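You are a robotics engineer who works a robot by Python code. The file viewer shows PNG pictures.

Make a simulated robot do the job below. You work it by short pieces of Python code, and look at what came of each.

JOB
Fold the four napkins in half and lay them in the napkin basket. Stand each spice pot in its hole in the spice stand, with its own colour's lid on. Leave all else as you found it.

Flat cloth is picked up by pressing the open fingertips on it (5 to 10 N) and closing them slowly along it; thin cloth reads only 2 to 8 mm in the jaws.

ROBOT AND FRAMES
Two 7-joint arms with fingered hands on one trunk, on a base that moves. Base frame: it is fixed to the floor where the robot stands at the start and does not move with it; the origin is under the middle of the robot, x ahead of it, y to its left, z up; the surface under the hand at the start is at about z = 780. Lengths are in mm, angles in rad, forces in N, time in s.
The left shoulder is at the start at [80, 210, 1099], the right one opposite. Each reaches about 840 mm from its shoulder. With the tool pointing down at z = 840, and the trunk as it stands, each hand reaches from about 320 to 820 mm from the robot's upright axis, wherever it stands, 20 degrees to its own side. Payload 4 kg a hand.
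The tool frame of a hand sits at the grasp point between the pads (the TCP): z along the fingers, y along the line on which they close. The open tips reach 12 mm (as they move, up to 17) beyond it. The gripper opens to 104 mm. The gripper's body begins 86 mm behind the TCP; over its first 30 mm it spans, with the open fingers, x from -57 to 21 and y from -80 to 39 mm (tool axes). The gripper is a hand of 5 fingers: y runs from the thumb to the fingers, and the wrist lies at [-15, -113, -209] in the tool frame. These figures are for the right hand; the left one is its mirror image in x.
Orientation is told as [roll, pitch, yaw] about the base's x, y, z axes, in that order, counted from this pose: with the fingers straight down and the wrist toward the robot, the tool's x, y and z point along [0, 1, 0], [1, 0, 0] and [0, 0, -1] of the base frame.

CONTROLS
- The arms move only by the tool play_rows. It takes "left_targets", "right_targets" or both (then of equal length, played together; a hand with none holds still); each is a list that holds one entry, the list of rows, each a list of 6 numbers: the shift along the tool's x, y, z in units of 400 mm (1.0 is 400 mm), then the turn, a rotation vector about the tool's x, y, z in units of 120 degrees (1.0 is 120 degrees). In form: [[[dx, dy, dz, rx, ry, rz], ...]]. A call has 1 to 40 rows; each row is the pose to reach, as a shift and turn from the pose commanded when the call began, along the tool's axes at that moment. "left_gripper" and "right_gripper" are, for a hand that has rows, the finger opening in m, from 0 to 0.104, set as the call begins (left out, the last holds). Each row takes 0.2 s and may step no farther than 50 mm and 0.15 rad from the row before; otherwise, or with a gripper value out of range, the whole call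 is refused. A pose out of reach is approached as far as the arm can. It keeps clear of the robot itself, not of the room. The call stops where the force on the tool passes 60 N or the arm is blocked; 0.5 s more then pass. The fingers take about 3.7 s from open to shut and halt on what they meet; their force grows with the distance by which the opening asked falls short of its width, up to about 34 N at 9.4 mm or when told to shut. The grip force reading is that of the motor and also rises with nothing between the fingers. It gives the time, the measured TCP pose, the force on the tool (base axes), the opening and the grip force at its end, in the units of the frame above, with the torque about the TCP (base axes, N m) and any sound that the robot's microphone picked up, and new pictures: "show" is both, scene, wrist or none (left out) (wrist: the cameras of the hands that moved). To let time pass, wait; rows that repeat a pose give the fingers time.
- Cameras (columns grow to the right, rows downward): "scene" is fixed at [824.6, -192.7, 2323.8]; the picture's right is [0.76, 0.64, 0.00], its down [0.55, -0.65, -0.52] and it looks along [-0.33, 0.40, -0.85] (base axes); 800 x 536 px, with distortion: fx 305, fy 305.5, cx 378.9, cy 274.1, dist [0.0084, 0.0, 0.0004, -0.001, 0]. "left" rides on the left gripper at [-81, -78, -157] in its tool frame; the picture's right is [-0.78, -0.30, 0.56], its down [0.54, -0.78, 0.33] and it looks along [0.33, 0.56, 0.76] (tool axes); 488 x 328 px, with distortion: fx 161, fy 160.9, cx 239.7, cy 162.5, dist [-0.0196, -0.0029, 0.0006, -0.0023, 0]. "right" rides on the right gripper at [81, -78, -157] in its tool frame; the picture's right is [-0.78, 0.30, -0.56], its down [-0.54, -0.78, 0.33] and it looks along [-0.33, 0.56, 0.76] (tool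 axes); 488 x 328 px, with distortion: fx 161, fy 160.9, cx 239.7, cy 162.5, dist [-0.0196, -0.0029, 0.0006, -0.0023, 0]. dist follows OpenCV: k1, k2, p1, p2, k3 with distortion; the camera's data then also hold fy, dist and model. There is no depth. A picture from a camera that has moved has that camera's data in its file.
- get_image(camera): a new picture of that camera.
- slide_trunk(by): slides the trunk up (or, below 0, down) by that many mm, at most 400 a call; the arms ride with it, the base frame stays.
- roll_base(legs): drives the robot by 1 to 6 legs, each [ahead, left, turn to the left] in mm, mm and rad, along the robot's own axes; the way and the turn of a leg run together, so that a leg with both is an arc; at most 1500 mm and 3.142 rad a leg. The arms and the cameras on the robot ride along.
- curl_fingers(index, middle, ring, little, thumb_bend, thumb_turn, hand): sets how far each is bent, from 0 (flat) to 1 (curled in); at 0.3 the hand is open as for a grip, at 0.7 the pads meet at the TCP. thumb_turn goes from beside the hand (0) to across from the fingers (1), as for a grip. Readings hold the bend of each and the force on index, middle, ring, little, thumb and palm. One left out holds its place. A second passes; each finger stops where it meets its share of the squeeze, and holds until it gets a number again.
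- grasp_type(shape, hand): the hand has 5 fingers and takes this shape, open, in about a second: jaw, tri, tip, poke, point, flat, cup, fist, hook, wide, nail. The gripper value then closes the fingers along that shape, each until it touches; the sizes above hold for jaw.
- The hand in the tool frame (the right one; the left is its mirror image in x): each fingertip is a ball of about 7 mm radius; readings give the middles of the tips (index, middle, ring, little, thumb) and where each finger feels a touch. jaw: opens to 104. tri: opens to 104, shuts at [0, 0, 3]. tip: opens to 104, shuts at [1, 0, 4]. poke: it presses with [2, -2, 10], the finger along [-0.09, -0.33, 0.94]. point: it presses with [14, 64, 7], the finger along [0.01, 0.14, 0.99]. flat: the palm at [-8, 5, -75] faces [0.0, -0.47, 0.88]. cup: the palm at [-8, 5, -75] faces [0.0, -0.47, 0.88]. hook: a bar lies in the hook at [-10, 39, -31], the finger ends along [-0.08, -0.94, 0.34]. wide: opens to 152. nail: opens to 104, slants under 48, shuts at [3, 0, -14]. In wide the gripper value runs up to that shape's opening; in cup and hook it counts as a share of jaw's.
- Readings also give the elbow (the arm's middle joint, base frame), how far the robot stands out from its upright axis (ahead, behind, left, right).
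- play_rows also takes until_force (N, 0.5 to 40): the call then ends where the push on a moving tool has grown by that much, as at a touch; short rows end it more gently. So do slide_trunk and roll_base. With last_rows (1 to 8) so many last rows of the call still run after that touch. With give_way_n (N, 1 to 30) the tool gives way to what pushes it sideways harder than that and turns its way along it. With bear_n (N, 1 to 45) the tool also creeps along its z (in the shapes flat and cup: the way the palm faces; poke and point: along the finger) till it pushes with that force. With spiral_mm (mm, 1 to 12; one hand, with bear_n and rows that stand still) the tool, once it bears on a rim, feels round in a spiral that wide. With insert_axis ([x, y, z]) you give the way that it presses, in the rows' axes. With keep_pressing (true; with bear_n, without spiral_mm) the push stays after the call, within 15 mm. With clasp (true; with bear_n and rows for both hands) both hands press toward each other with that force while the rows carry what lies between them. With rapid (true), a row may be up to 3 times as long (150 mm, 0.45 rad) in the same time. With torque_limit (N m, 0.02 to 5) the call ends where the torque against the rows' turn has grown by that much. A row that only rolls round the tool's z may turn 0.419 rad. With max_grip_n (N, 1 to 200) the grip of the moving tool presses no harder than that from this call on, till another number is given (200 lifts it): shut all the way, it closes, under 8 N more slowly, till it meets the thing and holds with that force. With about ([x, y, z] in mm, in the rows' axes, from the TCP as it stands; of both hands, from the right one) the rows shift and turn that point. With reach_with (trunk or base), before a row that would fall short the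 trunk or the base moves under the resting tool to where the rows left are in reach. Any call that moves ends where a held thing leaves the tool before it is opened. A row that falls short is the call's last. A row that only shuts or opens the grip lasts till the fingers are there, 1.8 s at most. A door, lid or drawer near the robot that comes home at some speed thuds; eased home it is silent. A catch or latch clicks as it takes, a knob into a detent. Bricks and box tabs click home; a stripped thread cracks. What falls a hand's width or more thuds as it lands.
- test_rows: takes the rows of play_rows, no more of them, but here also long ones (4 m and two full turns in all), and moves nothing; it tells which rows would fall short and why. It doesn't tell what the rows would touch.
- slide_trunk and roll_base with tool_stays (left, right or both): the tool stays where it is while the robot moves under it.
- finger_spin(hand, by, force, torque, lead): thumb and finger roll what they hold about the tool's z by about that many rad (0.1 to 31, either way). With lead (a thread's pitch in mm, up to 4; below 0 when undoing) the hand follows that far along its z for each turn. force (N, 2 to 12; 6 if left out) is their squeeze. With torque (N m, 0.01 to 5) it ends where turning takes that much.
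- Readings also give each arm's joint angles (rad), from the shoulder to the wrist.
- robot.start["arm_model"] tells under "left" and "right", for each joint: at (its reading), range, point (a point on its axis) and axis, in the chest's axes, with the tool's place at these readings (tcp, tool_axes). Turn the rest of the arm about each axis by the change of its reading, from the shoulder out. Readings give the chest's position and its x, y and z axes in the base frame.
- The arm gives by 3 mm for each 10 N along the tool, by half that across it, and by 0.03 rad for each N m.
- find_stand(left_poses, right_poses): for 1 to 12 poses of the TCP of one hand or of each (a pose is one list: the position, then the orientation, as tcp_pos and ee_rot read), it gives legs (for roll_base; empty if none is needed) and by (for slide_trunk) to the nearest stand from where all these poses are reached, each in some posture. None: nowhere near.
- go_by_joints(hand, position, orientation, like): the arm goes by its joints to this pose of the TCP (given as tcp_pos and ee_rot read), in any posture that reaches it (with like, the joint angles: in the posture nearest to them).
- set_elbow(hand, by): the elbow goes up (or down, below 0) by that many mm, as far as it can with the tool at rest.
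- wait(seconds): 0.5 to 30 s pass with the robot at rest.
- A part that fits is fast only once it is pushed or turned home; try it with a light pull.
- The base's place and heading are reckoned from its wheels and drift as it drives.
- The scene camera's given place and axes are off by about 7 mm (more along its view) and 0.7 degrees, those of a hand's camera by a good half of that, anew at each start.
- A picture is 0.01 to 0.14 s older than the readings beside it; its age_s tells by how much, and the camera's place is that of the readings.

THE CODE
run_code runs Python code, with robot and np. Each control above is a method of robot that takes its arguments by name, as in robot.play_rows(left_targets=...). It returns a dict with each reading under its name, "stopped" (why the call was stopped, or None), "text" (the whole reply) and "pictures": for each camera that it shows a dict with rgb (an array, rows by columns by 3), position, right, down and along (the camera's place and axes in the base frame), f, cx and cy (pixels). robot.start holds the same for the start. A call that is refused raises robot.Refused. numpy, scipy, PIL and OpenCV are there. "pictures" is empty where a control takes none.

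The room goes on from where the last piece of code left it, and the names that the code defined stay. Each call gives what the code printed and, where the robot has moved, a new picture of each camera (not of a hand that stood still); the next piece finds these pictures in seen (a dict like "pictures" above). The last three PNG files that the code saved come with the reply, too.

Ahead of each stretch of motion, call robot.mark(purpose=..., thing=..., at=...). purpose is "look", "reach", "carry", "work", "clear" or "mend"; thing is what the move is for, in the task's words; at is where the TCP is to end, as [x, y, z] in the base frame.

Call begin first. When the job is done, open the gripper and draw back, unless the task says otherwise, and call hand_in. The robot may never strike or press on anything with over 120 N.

Request:
begin()

```text
The code runs in /workdir/runs/start0.
time_s: 0.0
left_tcp_pos: [483.3, 311.3, 968.4]
left_ee_rot: [-0.002, 0.002, -0.002]
left_ft_force: [0.0, 0.0, 0.0]
left_wrist_torque: [0.0, 0.0, 0.0]
left_opening: 103.7
left_gripper_force: 0.0
left_shape: jaw
left_bend: [0.3, 0.3, 0.3, 0.3, 0.3, 0.97]
left_finger forces: [0.0, 0.1, 0.0, 0.1, 0.1, 0.0]
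left_fingertips: [[-5.0, 57.6, 2.6], [11.2, 59.0, 4.9], [28.2, 60.1, 0.2], [42.4, 56.7, -19.1], [0.4, -58.8, 2.3]]
left_joint angles: [1.115, 1.215, -0.927, 1.888, 1.028, -1.698, 0.435]
left_elbow: [188.0, 466.0, 983.0]
right_tcp_pos: [584.1, -94.2, 1012.7]
right_ee_rot: [0.002, 0.002, 0.002]
right_ft_force: [0.0, 0.0, 0.0]
right_wrist_torque: [0.0, 0.0, 0.0]
right_opening: 103.7
right_gripper_force: 0.0
right_shape: jaw
right_bend: [0.3, 0.3, 0.3, 0.3, 0.3, 0.97]
right_finger forces: [0.0, 0.0, 0.1, 0.1, 0.1, 0.0]
right_fingertips: [[5.1, 57.5, 3.5], [-11.4, 59.2, 3.7], [-27.7, 59.3, 0.5], [-43.1, 57.2, -19.8], [0.4, -59.3, 2.4]]
right_joint angles: [-0.759, 1.339, 0.77, 1.468, -0.885, -1.705, -0.328]
right_elbow: [280.0, -1.0, 1016.0]
trunk travel left (down, up): [-474.0, 366.0]
robot x, y, heading: [0.7, 1.3, 0.002]
stands out: [660.0, 270.0, 540.0, 300.0]
chest position: [3.0, 1.5, 1098.8]
chest axes: [[1.0, 0.0, -0.0027], [0.0, 1.0, -0.0014], [0.0027, 0.0014, 1.0]]
at 0 s; pictures: scene, right, left
```

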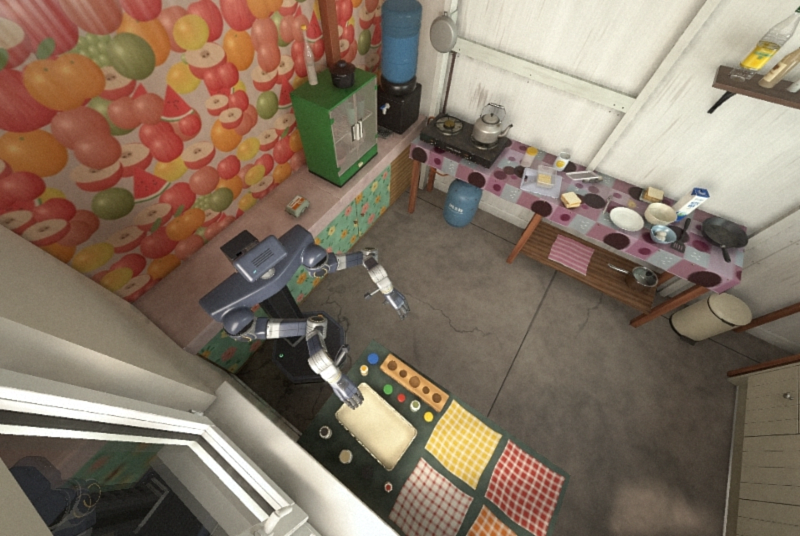

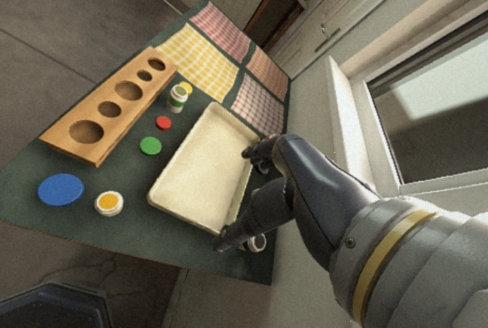

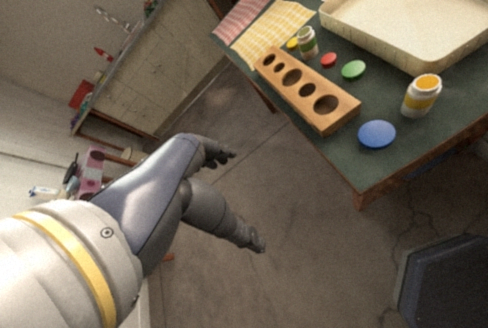

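```python
import numpy as np, cv2
from PIL import Image
print(robot.start.keys())
for k,v in robot.start['pictures'].items():
    print(k,{a:(b if a!='rgb' else b.shape) for a,b in v.items()})
print(robot.start['arm_model'])
def save(img,name,scale=1,box=None):
    if box: img=img[box[1]:box[3],box[0]:box[2]]
    im=Image.fromarray(img)
    im=im.resize((int(im.width*scale),int(im.height*scale)),Image.LANCZOS)
    im.save(name)
P=robot.start['pictures']
save(P['scene']['rgb'],'a.png',4.5,(290,330,590,536))
save(P['right']['rgb'],'b.png',3)
save(P['left']['rgb'],'c.png',3)
```

```text
dict_keys(['stopped', 'text', 'time_s', 'left_tcp_pos', 'left_ee_rot', 'left_ft_force', 'left_wrist_torque', 'left_opening', 'left_gripper_force', 'left_shape', 'left_bend', 'left_finger forces', 'left_fingertips', 'left_joint angles', 'left_elbow', 'right_tcp_pos', 'right_ee_rot', 'right_ft_force', 'right_wrist_torque', 'right_opening', 'right_gripper_force', 'right_shape', 'right_bend', 'right_finger forces', 'right_fingertips', 'right_joint angles', 'right_elbow', 'trunk travel left (down, up)', 'robot x, y, heading', 'stands out', 'chest position', 'chest axes', 'pictures', 'arm_model'])
scene {'position': array([ 824.6, -192.7, 2323.8]), 'right': array([0.7647, 0.6444, 0.    ]), 'down': array([ 0.5505, -0.6534, -0.5196]), 'along': array([-0.3348,  0.3974, -0.8544]), 'f': 305.0, 'cx': 378.9, 'cy': 274.1, 'fy': 305.5, 'dist': array([ 0.0084,  0.    ,  0.0004, -0.001 ,  0.    ]), 'model': 'radial', 'age_s': 0.032, 'rgb': (536, 800, 3)}
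right {'position': array([ 506.6,  -14.2, 1169.7]), 'right': array([ 0.2973, -0.7771,  0.5549]), 'down': array([-0.7763, -0.5351, -0.3334]), 'along': array([ 0.556 , -0.3316, -0.7622]), 'f': 161.0, 'cx': 239.7, 'cy': 162.5, 'fy': 160.9, 'dist': array([-0.0196, -0.0029,  0.0006, -0.0023,  0.    ]), 'model': 'radial', 'age_s': 0.038, 'rgb': (328, 488, 3)}
left {'position': array([ 405.5,  231.3, 1125.2]), 'right': array([-0.2982, -0.7755, -0.5564]), 'down': array([-0.7756,  0.5367, -0.3322]), 'along': array([ 0.5562,  0.3325, -0.7616]), 'f': 161.0, 'cx': 239.7, 'cy': 162.5, 'fy': 160.9, 'dist': array([-0.0196, -0.0029,  0.0006, -0.0023,  0.    ]), 'model': 'radial', 'age_s': 0.027, 'rgb': (328, 488, 3)}
{'left': {'at': [1.11509, 1.21492, -0.92677, 1.88827, 1.02852, -1.69768, 0.43441], 'range': [[-1.8675, 1.8675], [-1.15192, 2.16421], [-2.56563, 2.56563], [0.03491, 2.56563], [-2.86234, 2.86234], [-2.00713, 2.00713], [-3.00197, 3.00197]], 'point': [[76.9, 208.4, 70.6], [77.1, 208.5, 0.6], [114.3, 284.3, -30.6], [184.9, 464.4, -114.5], [233.4, 409.1, -49.6], [363.8, 323.5, 81.9], [406.1, 323.6, 26.1]], 'axis': [[-0.0027, -0.0014, 1.0], [0.8979, -0.4402, 0.0018], [-0.4135, -0.8421, 0.3462], [0.4185, -0.5134, -0.7492], [-0.6391, 0.4196, -0.6446], [-0.3367, -0.9061, -0.256], [-0.6051, -0.0001, 0.7962]], 'slides': [False, False, False, False, False, False, False], 'tcp': [478.1, 308.7, -126.9], 'tool_axes': [[0.0018, 1.0, 0.0015], [1.0, -0.0018, 0.0041], [0.0041, 0.0015, -1.0]]}, 'right': {'at': [-0.75922, 1.33867, 0.77021, 1.4673, -0.88401, -1.70431, -0.32865], 'range': [[-1.8675, 1.8675], [-1.15192, 2.16421], [-2.56563, 2.56563], [0.03491, 2.56563], [-2.86234, 2.86234], [-2.00713, 2.00713], [-3.00197, 3.00197]], 'point': [[76.9, -211.6, 70.0], [77.1, -211.5, 0.0], [140.6, -151.2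, -20.4], [277.1, -2.6, -82.1], [328.3, -47.6, -11.6], [464.3, -113.1, 125.5], [506.7, -112.8, 69.8]], 'axis': [[0.0027, 0.0014, -1.0], [0.6884, -0.7254, 0.0008], [0.7065, 0.6702, -0.2272], [0.3797, -0.63, -0.6775], [0.667, -0.321, 0.6724], [-0.255, -0.9463, -0.1989], [0.605, 0.0043, -0.7962]], 'slides': [False, False, False, False, False, False, False], 'tcp': [578.6, -97.0, -83.2], 'tool_axes': [[-0.0021, 1.0, 0.0038], [1.0, 0.0021, 0.0041], [0.004, 0.0038, -1.0]]}}
at 0 s; pictures: a.png, b.png, c.png
```

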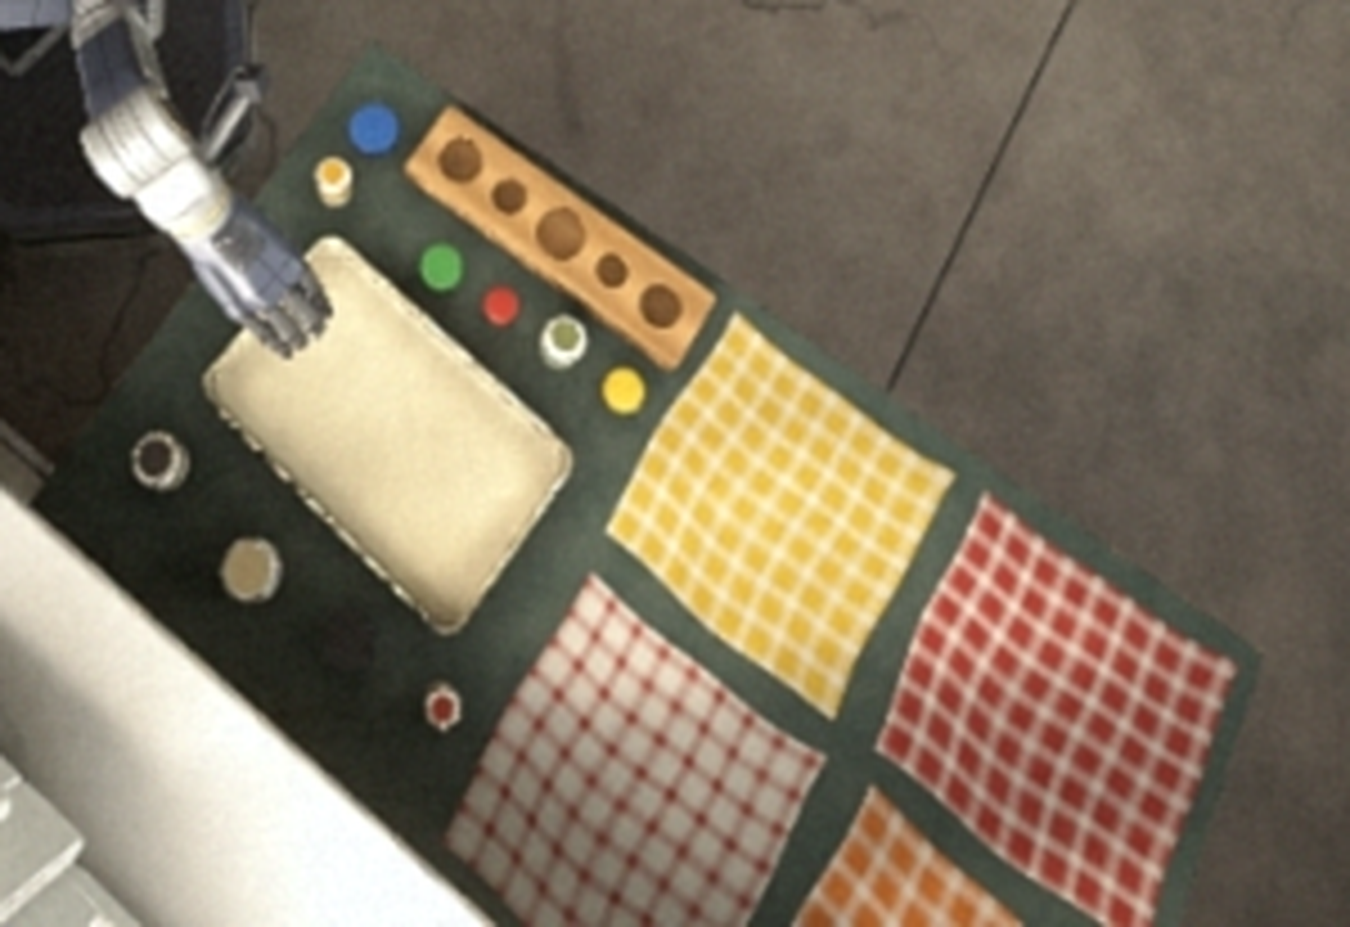

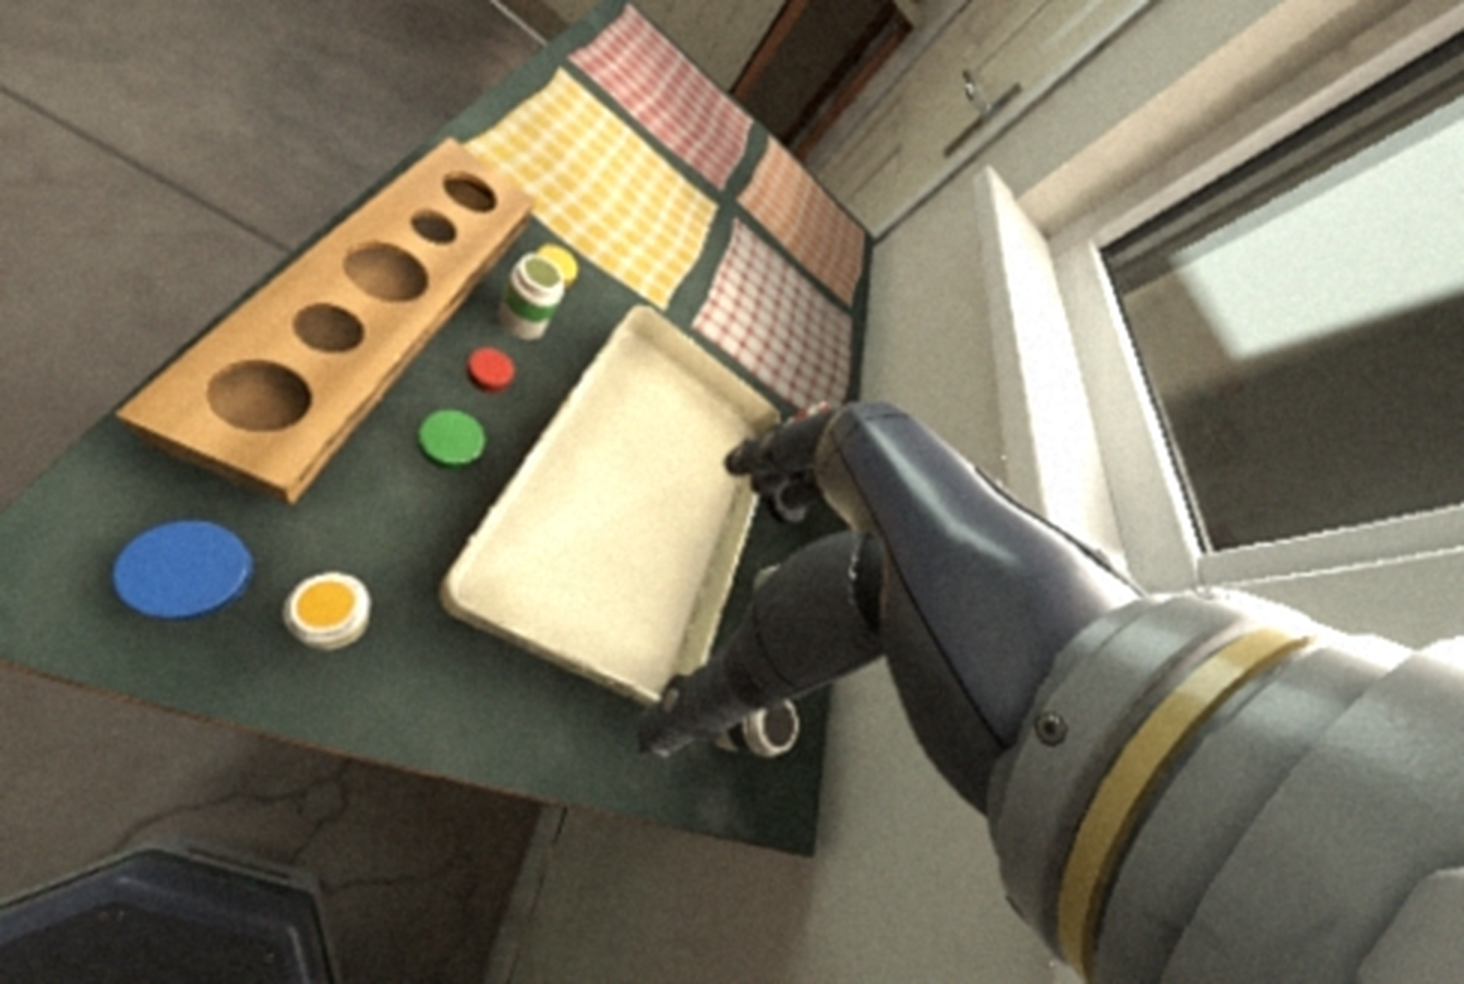

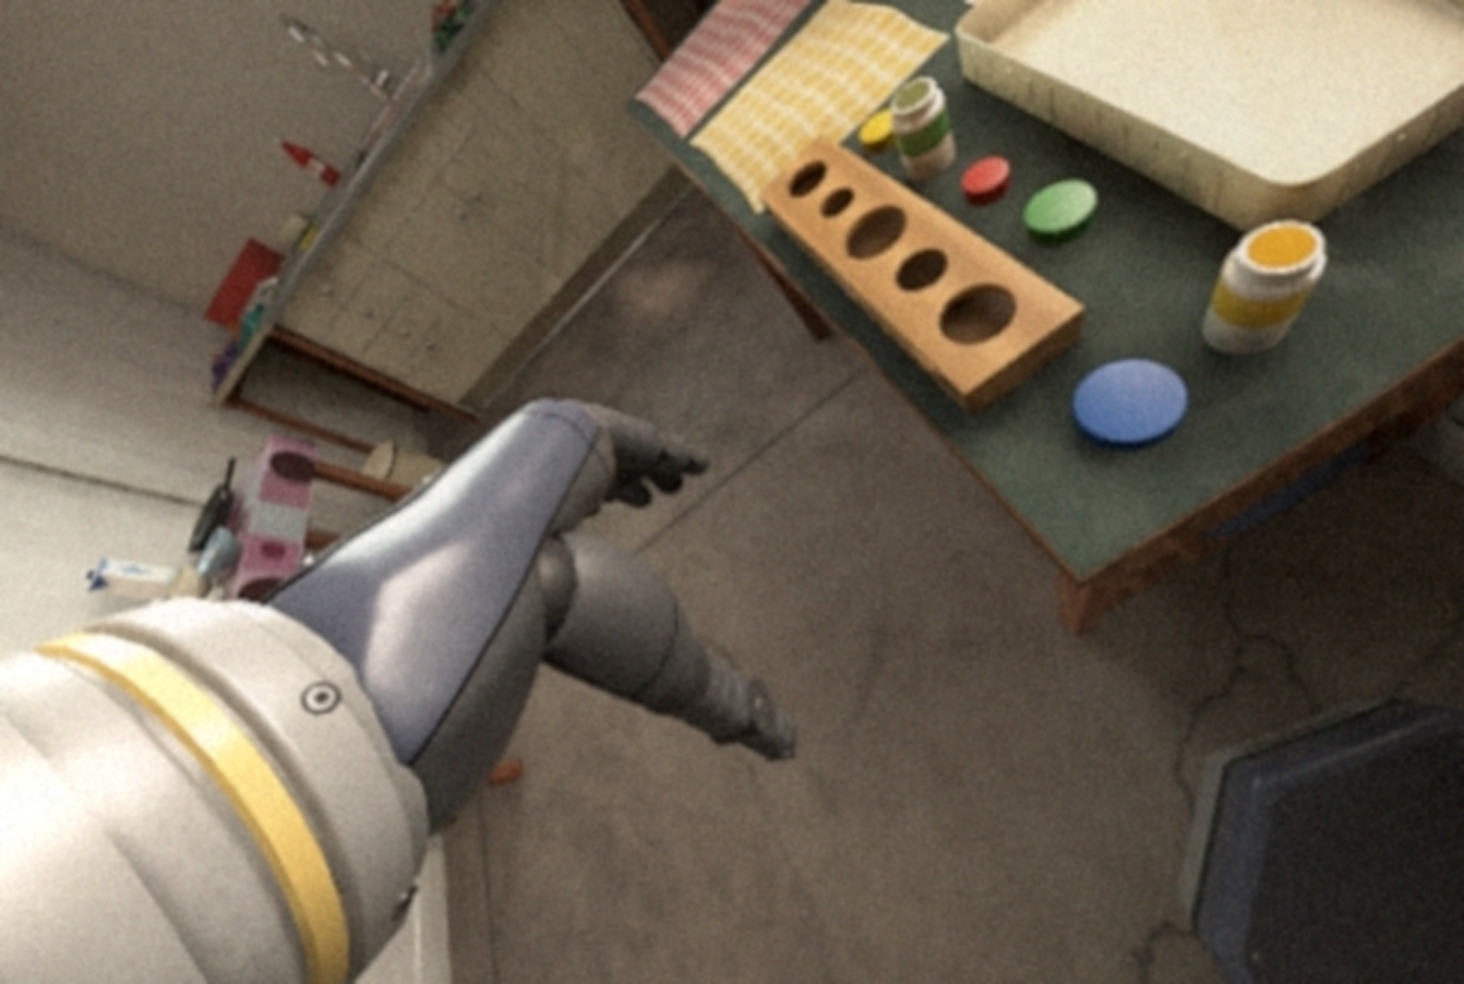

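```python
from scipy.spatial.transform import Rotation as Rot
def grab(cam,n=8):
    ims=[]
    for i in range(n):
        r=robot.get_image(camera=cam)
        p=r['pictures'][cam] if 'pictures' in r else r
        ims.append(p['rgb'].astype(np.float32))
    p=dict(p); p['f32']=np.mean(ims,0); p['rgb']=np.clip(p['f32'],0,255).astype(np.uint8)
    return p
def Kd(p): return np.array([[p['f'],0,p['cx']],[0,p['fy'],p['cy']],[0,0,1.]]),np.array(p['dist'],float)
def Rc(p): return np.array([p['right'],p['down'],p['along']],float)
def proj(p,X):
    X=np.asarray(X,float); sh=X.shape[:-1]; X=X.reshape(-1,3)
    c=(X-p['position'])@Rc(p).T
    x=c[:,0]/c[:,2]; y=c[:,1]/c[:,2]; r2=x*x+y*y
    k1,k2,p1,p2,k3=p['dist']
    f=1+k1*r2+k2*r2*r2+k3*r2**3
    xd=x*f+2*p1*x*y+p2*(r2+2*x*x); yd=y*f+p1*(r2+2*y*y)+2*p2*x*y
    uv=np.stack([xd*p['f']+p['cx'],yd*p['fy']+p['cy']],1)
    uv[(c[:,2]<=1)|(r2>5.5)]=-1000
    return uv.reshape(sh+(2,))
def ray(p,uv):
    K,d=Kd(p)
    n=cv2.undistortPointsIter(np.array(uv,float).reshape(-1,1,2),K,d,None,None,(3,50,1e-9)).reshape(-1,2)
    v=np.c_[n,np.ones(len(n))]@Rc(p)
    v/=np.linalg.norm(v,axis=1,keepdims=True)
    return v
def onz(p,uv,z):
    v=ray(p,uv); t=(z-p['position'][2])/v[:,2]
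    o=p['position']+v*t[:,None]
    return o[0] if np.ndim(uv)==1 else o
def tri(*obs):
    A=np.zeros((3,3));b=np.zeros(3)
    for p,uv in obs:
        v=ray(p,uv)[0];M=np.eye(3)-np.outer(v,v);A+=M;b+=M@p['position']
    X=np.linalg.solve(A,b)
    return X,[np.round(proj(p,X)-uv,1) for p,uv in obs]
from PIL import ImageDraw
def ortho(p,z,x0,x1,y0,y1,s=1.0,name=None,grid=50,gamma=1.0):
    # picture right = +x, up = +y
    xs=np.arange(x0,x1,1/s); ys=np.arange(y1,y0,-1/s)
    X,Y=np.meshgrid(xs,ys); uv=proj(p,np.stack([X,Y,np.full_like(X,z,dtype=float)],-1)).astype(np.float32)
    src=p.get('f32',p['rgb'].astype(np.float32))
    im=cv2.remap(src,uv[...,0],uv[...,1],cv2.INTER_CUBIC)
    im=(np.clip(im/255,0,1)**gamma*255).astype(np.uint8)
    if name:
        I=Image.fromarray(im);d=ImageDraw.Draw(I,'RGBA')
        if grid:
            for x in range(int(np.ceil(x0/grid))*grid,int(x1),grid):
                d.line([((x-x0)*s,0),((x-x0)*s,I.height)],fill=(0,255,255,70)); d.text(((x-x0)*s+2,2),str(x),fill=(255,255,255))
            for y in range(int(np.ceil(y0/grid))*grid,int(y1),grid):
                d.line([(0,(y1-y)*s),(I.width,(y1-y)*s)],fill=(0,255,255,70)); d.text((2,(y1-y)*s+2),str(y),fill=(255,255,255))
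        I.save(name)
    return im
S0=grab('scene',12);R0=grab('right',12);L0=grab('left',12)
ortho(S0,780,250,1650,-650,300,1.1,'a.png',gamma=0.7)
ortho(R0,780,250,1650,-650,300,1.1,'b.png',gamma=0.7)
ortho(L0,780,250,1650,-650,300,1.1,'c.png',gamma=0.7)
```

```text
at 0 s; pictures: a.png, b.png, c.png
```

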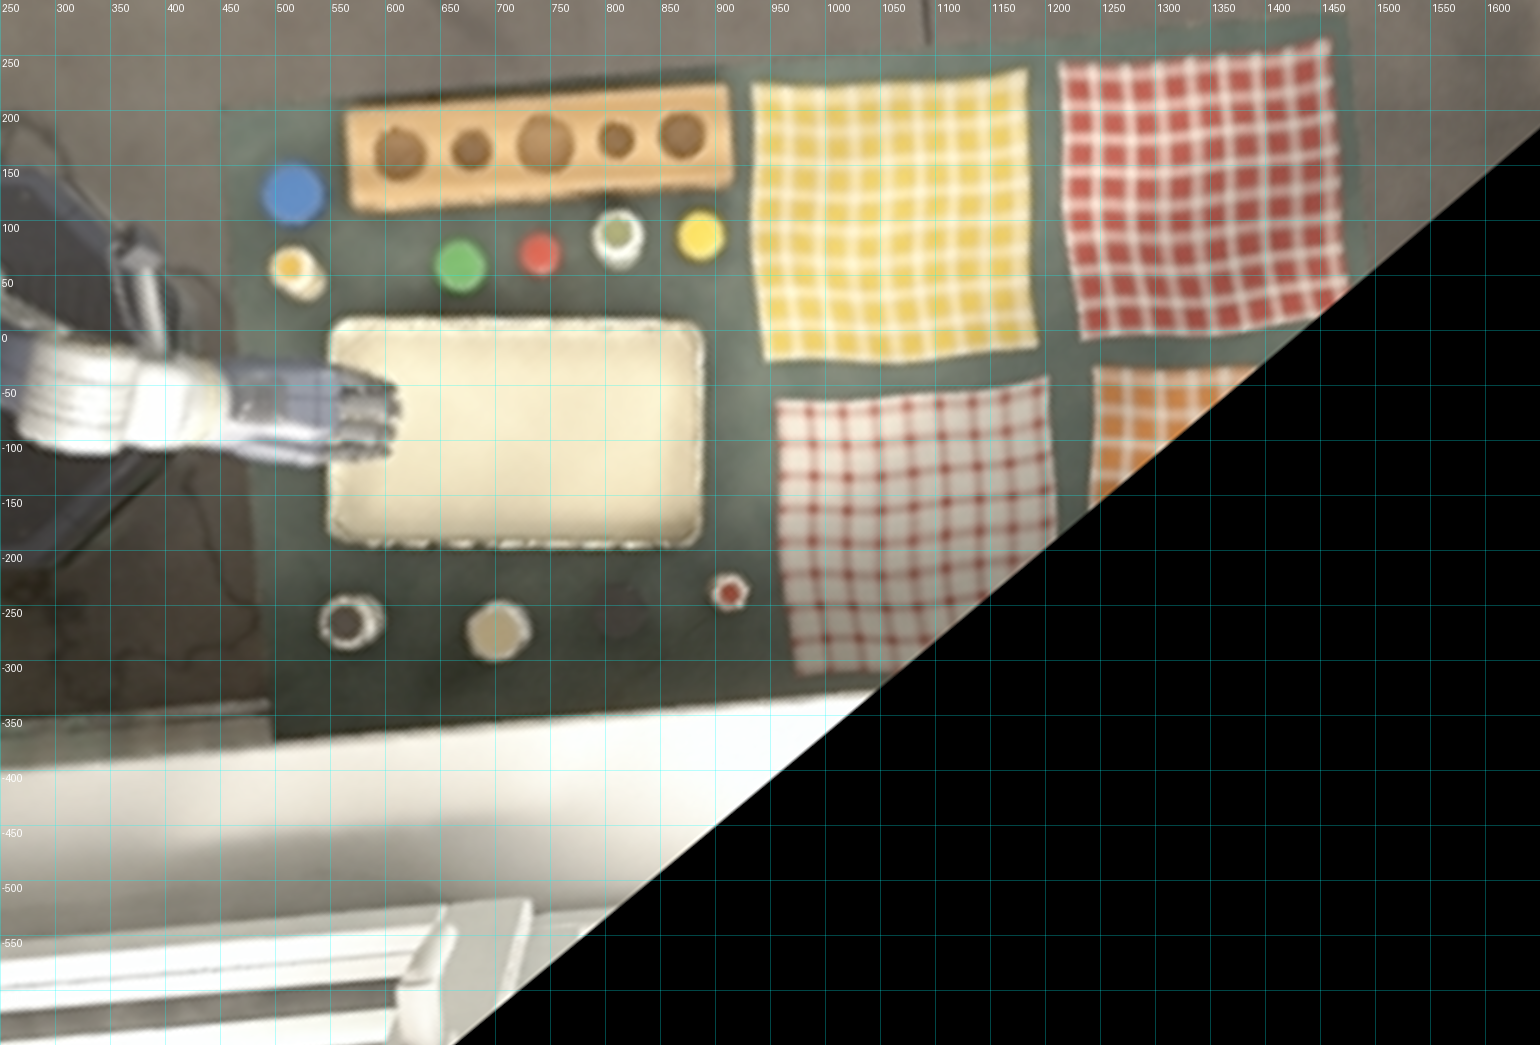

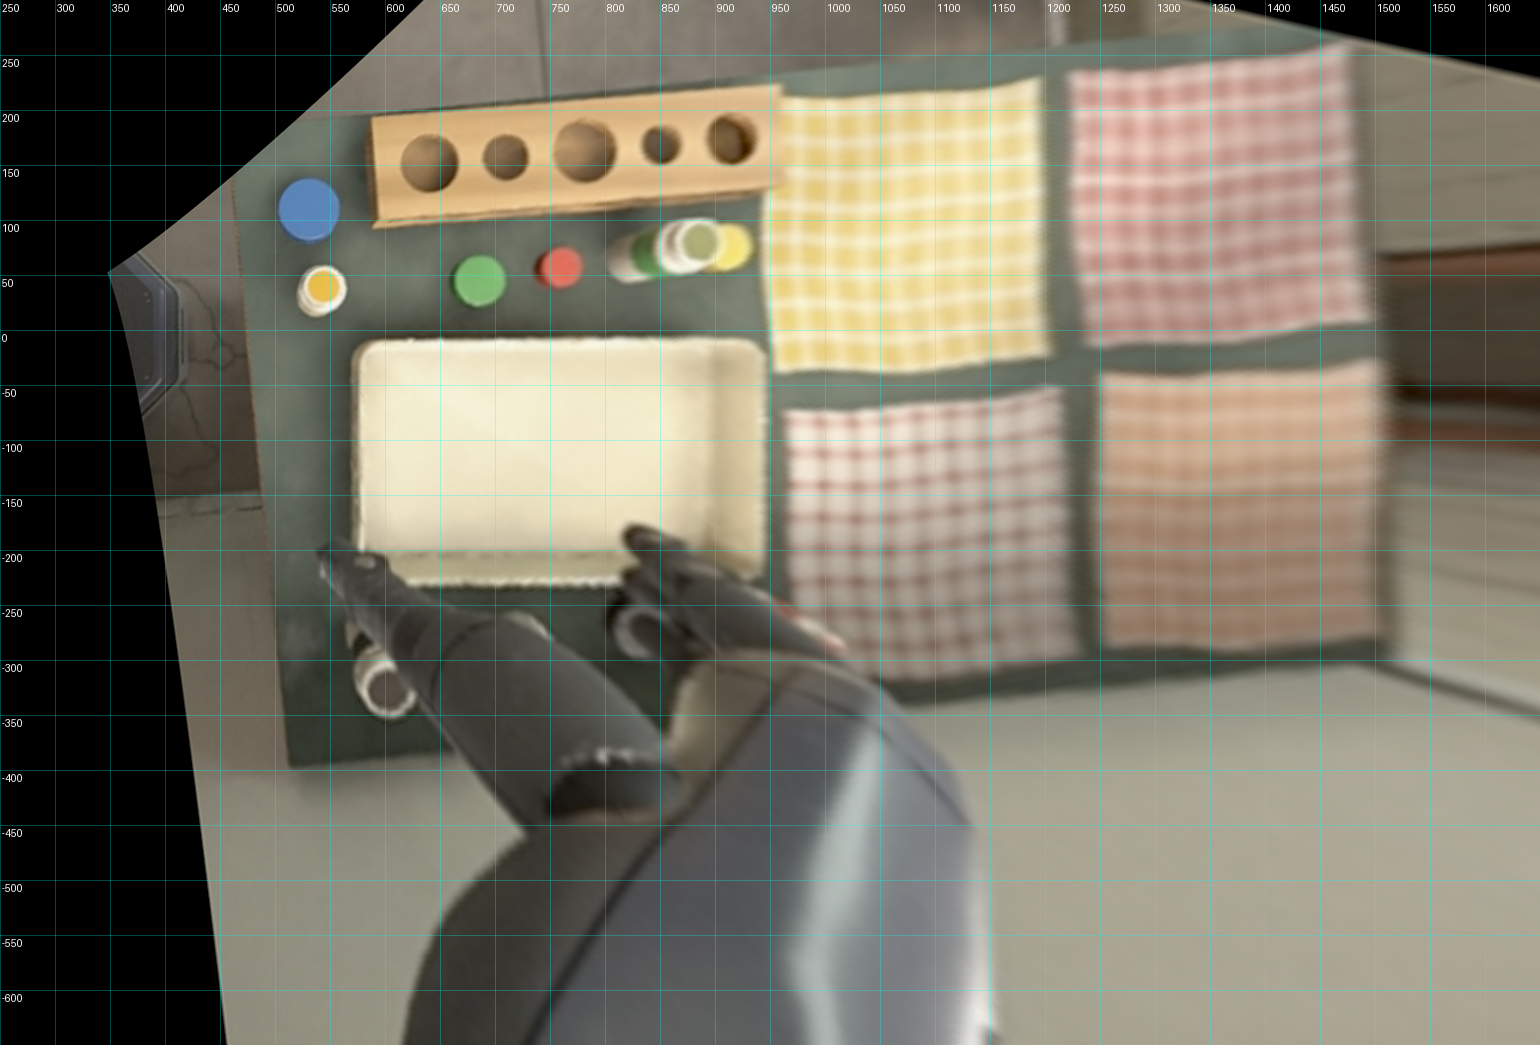

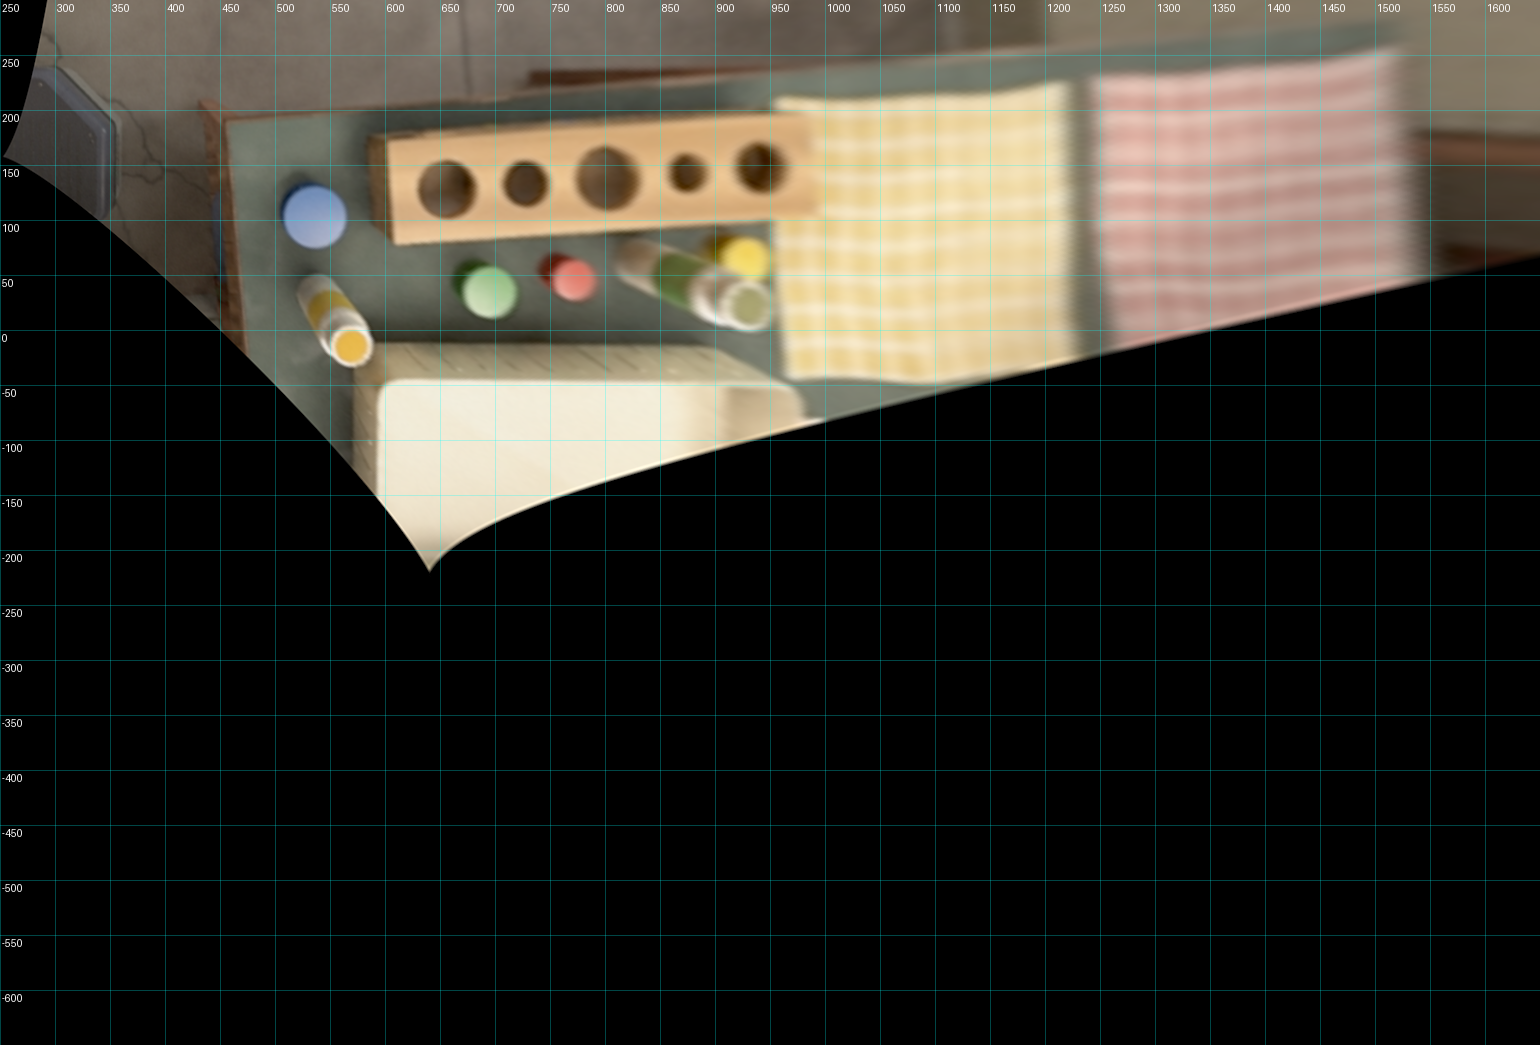

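```python
def zoom(p,name,box,scale,gamma=1.0,grid=None):
    src=p.get('f32',p['rgb'].astype(np.float32))
    x0,y0,x1,y1=box
    xs=x0+np.arange(int((x1-x0)*scale))/scale; ys=y0+np.arange(int((y1-y0)*scale))/scale
    X,Y=np.meshgrid(xs,ys)
    im=cv2.remap(src,X.astype(np.float32),Y.astype(np.float32),cv2.INTER_CUBIC)
    im=(np.clip(im/255,0,1)**gamma*255).astype(np.uint8)
    I=Image.fromarray(im);d=ImageDraw.Draw(I,'RGBA')
    if grid:
        for x in range(int(np.ceil(x0/grid))*grid,int(x1),grid):
            d.line([((x-x0)*scale,0),((x-x0)*scale,I.height)],fill=(0,255,255,50)); d.text(((x-x0)*scale+2,2),str(x),fill=(255,255,255))
        for y in range(int(np.ceil(y0/grid))*grid,int(y1),grid):
            d.line([(0,(y-y0)*scale),(I.width,(y-y0)*scale)],fill=(0,255,255,50)); d.text((2,(y-y0)*scale+2),str(y),fill=(255,255,255))
    if name: I.save(name)
    return I
zoom(R0,'a.png',(140,60,310,290),5,0.6,10)
zoom(L0,'b.png',(270,0,470,160),7,0.8,10)
zoom(S0,'c.png',(0,0,800,536),2,0.8)
```

```text
at 0 s; pictures: a.png, b.png, c.png
```

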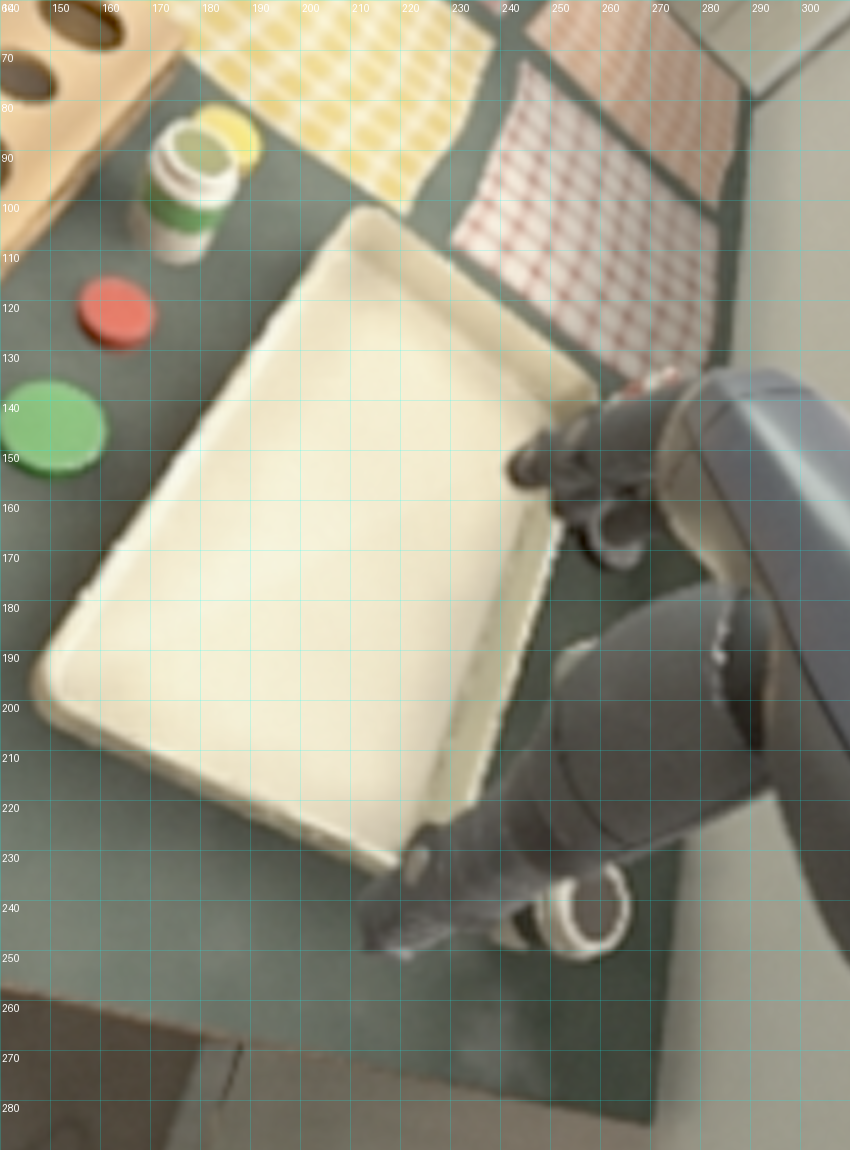

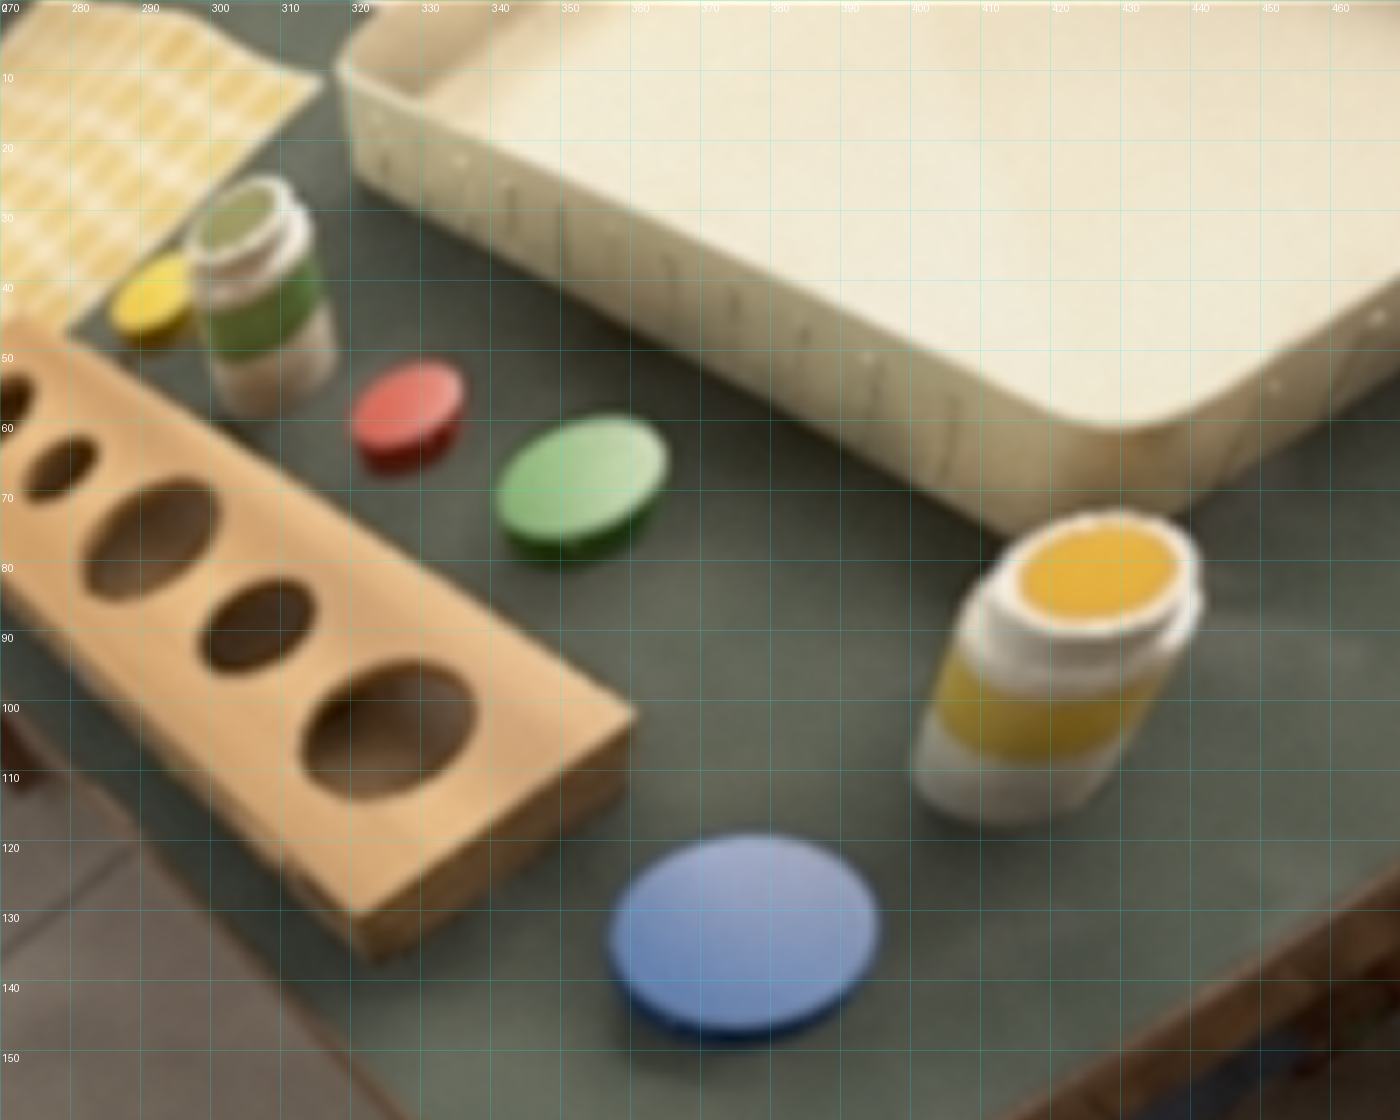

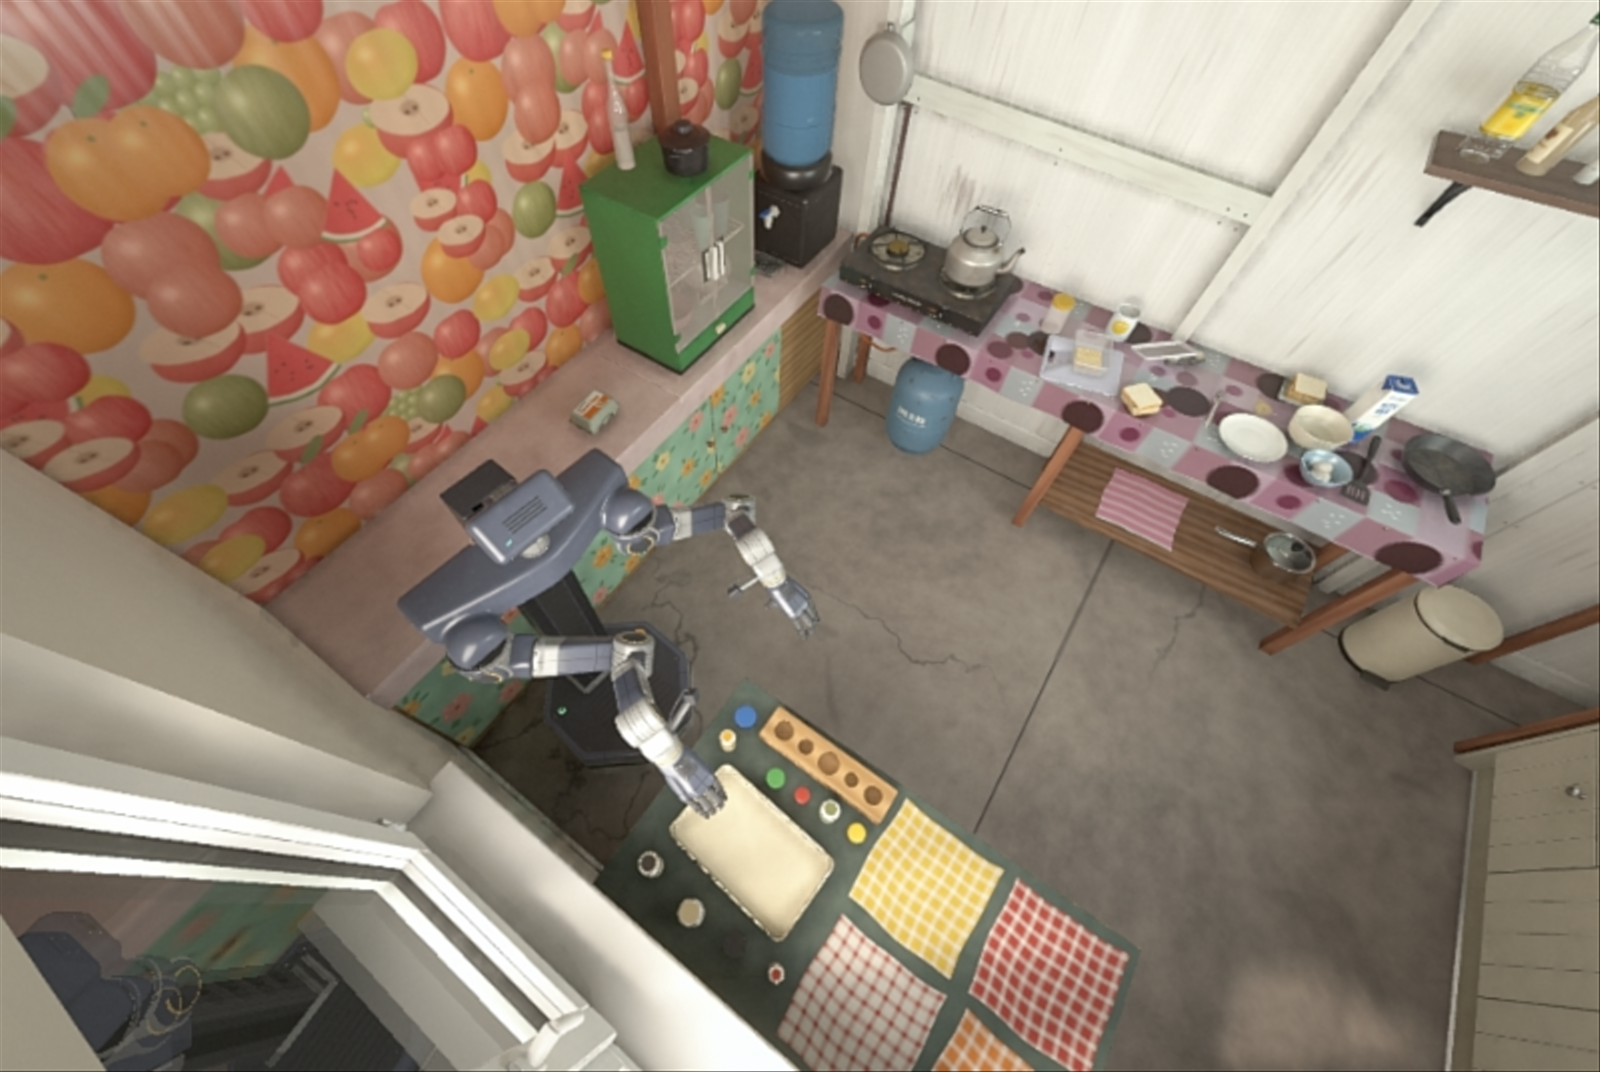

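```python
ortho(S0,0,-900,2600,-700,2300,0.4,'a.png',grid=200,gamma=0.8)
zoom(R0,'b.png',(180,0,488,250),4.5,0.9,10)
zoom(S0,'c.png',(180,330,440,536),5,0.9,10)
```

```text
at 0 s; pictures: a.png, b.png, c.png
```

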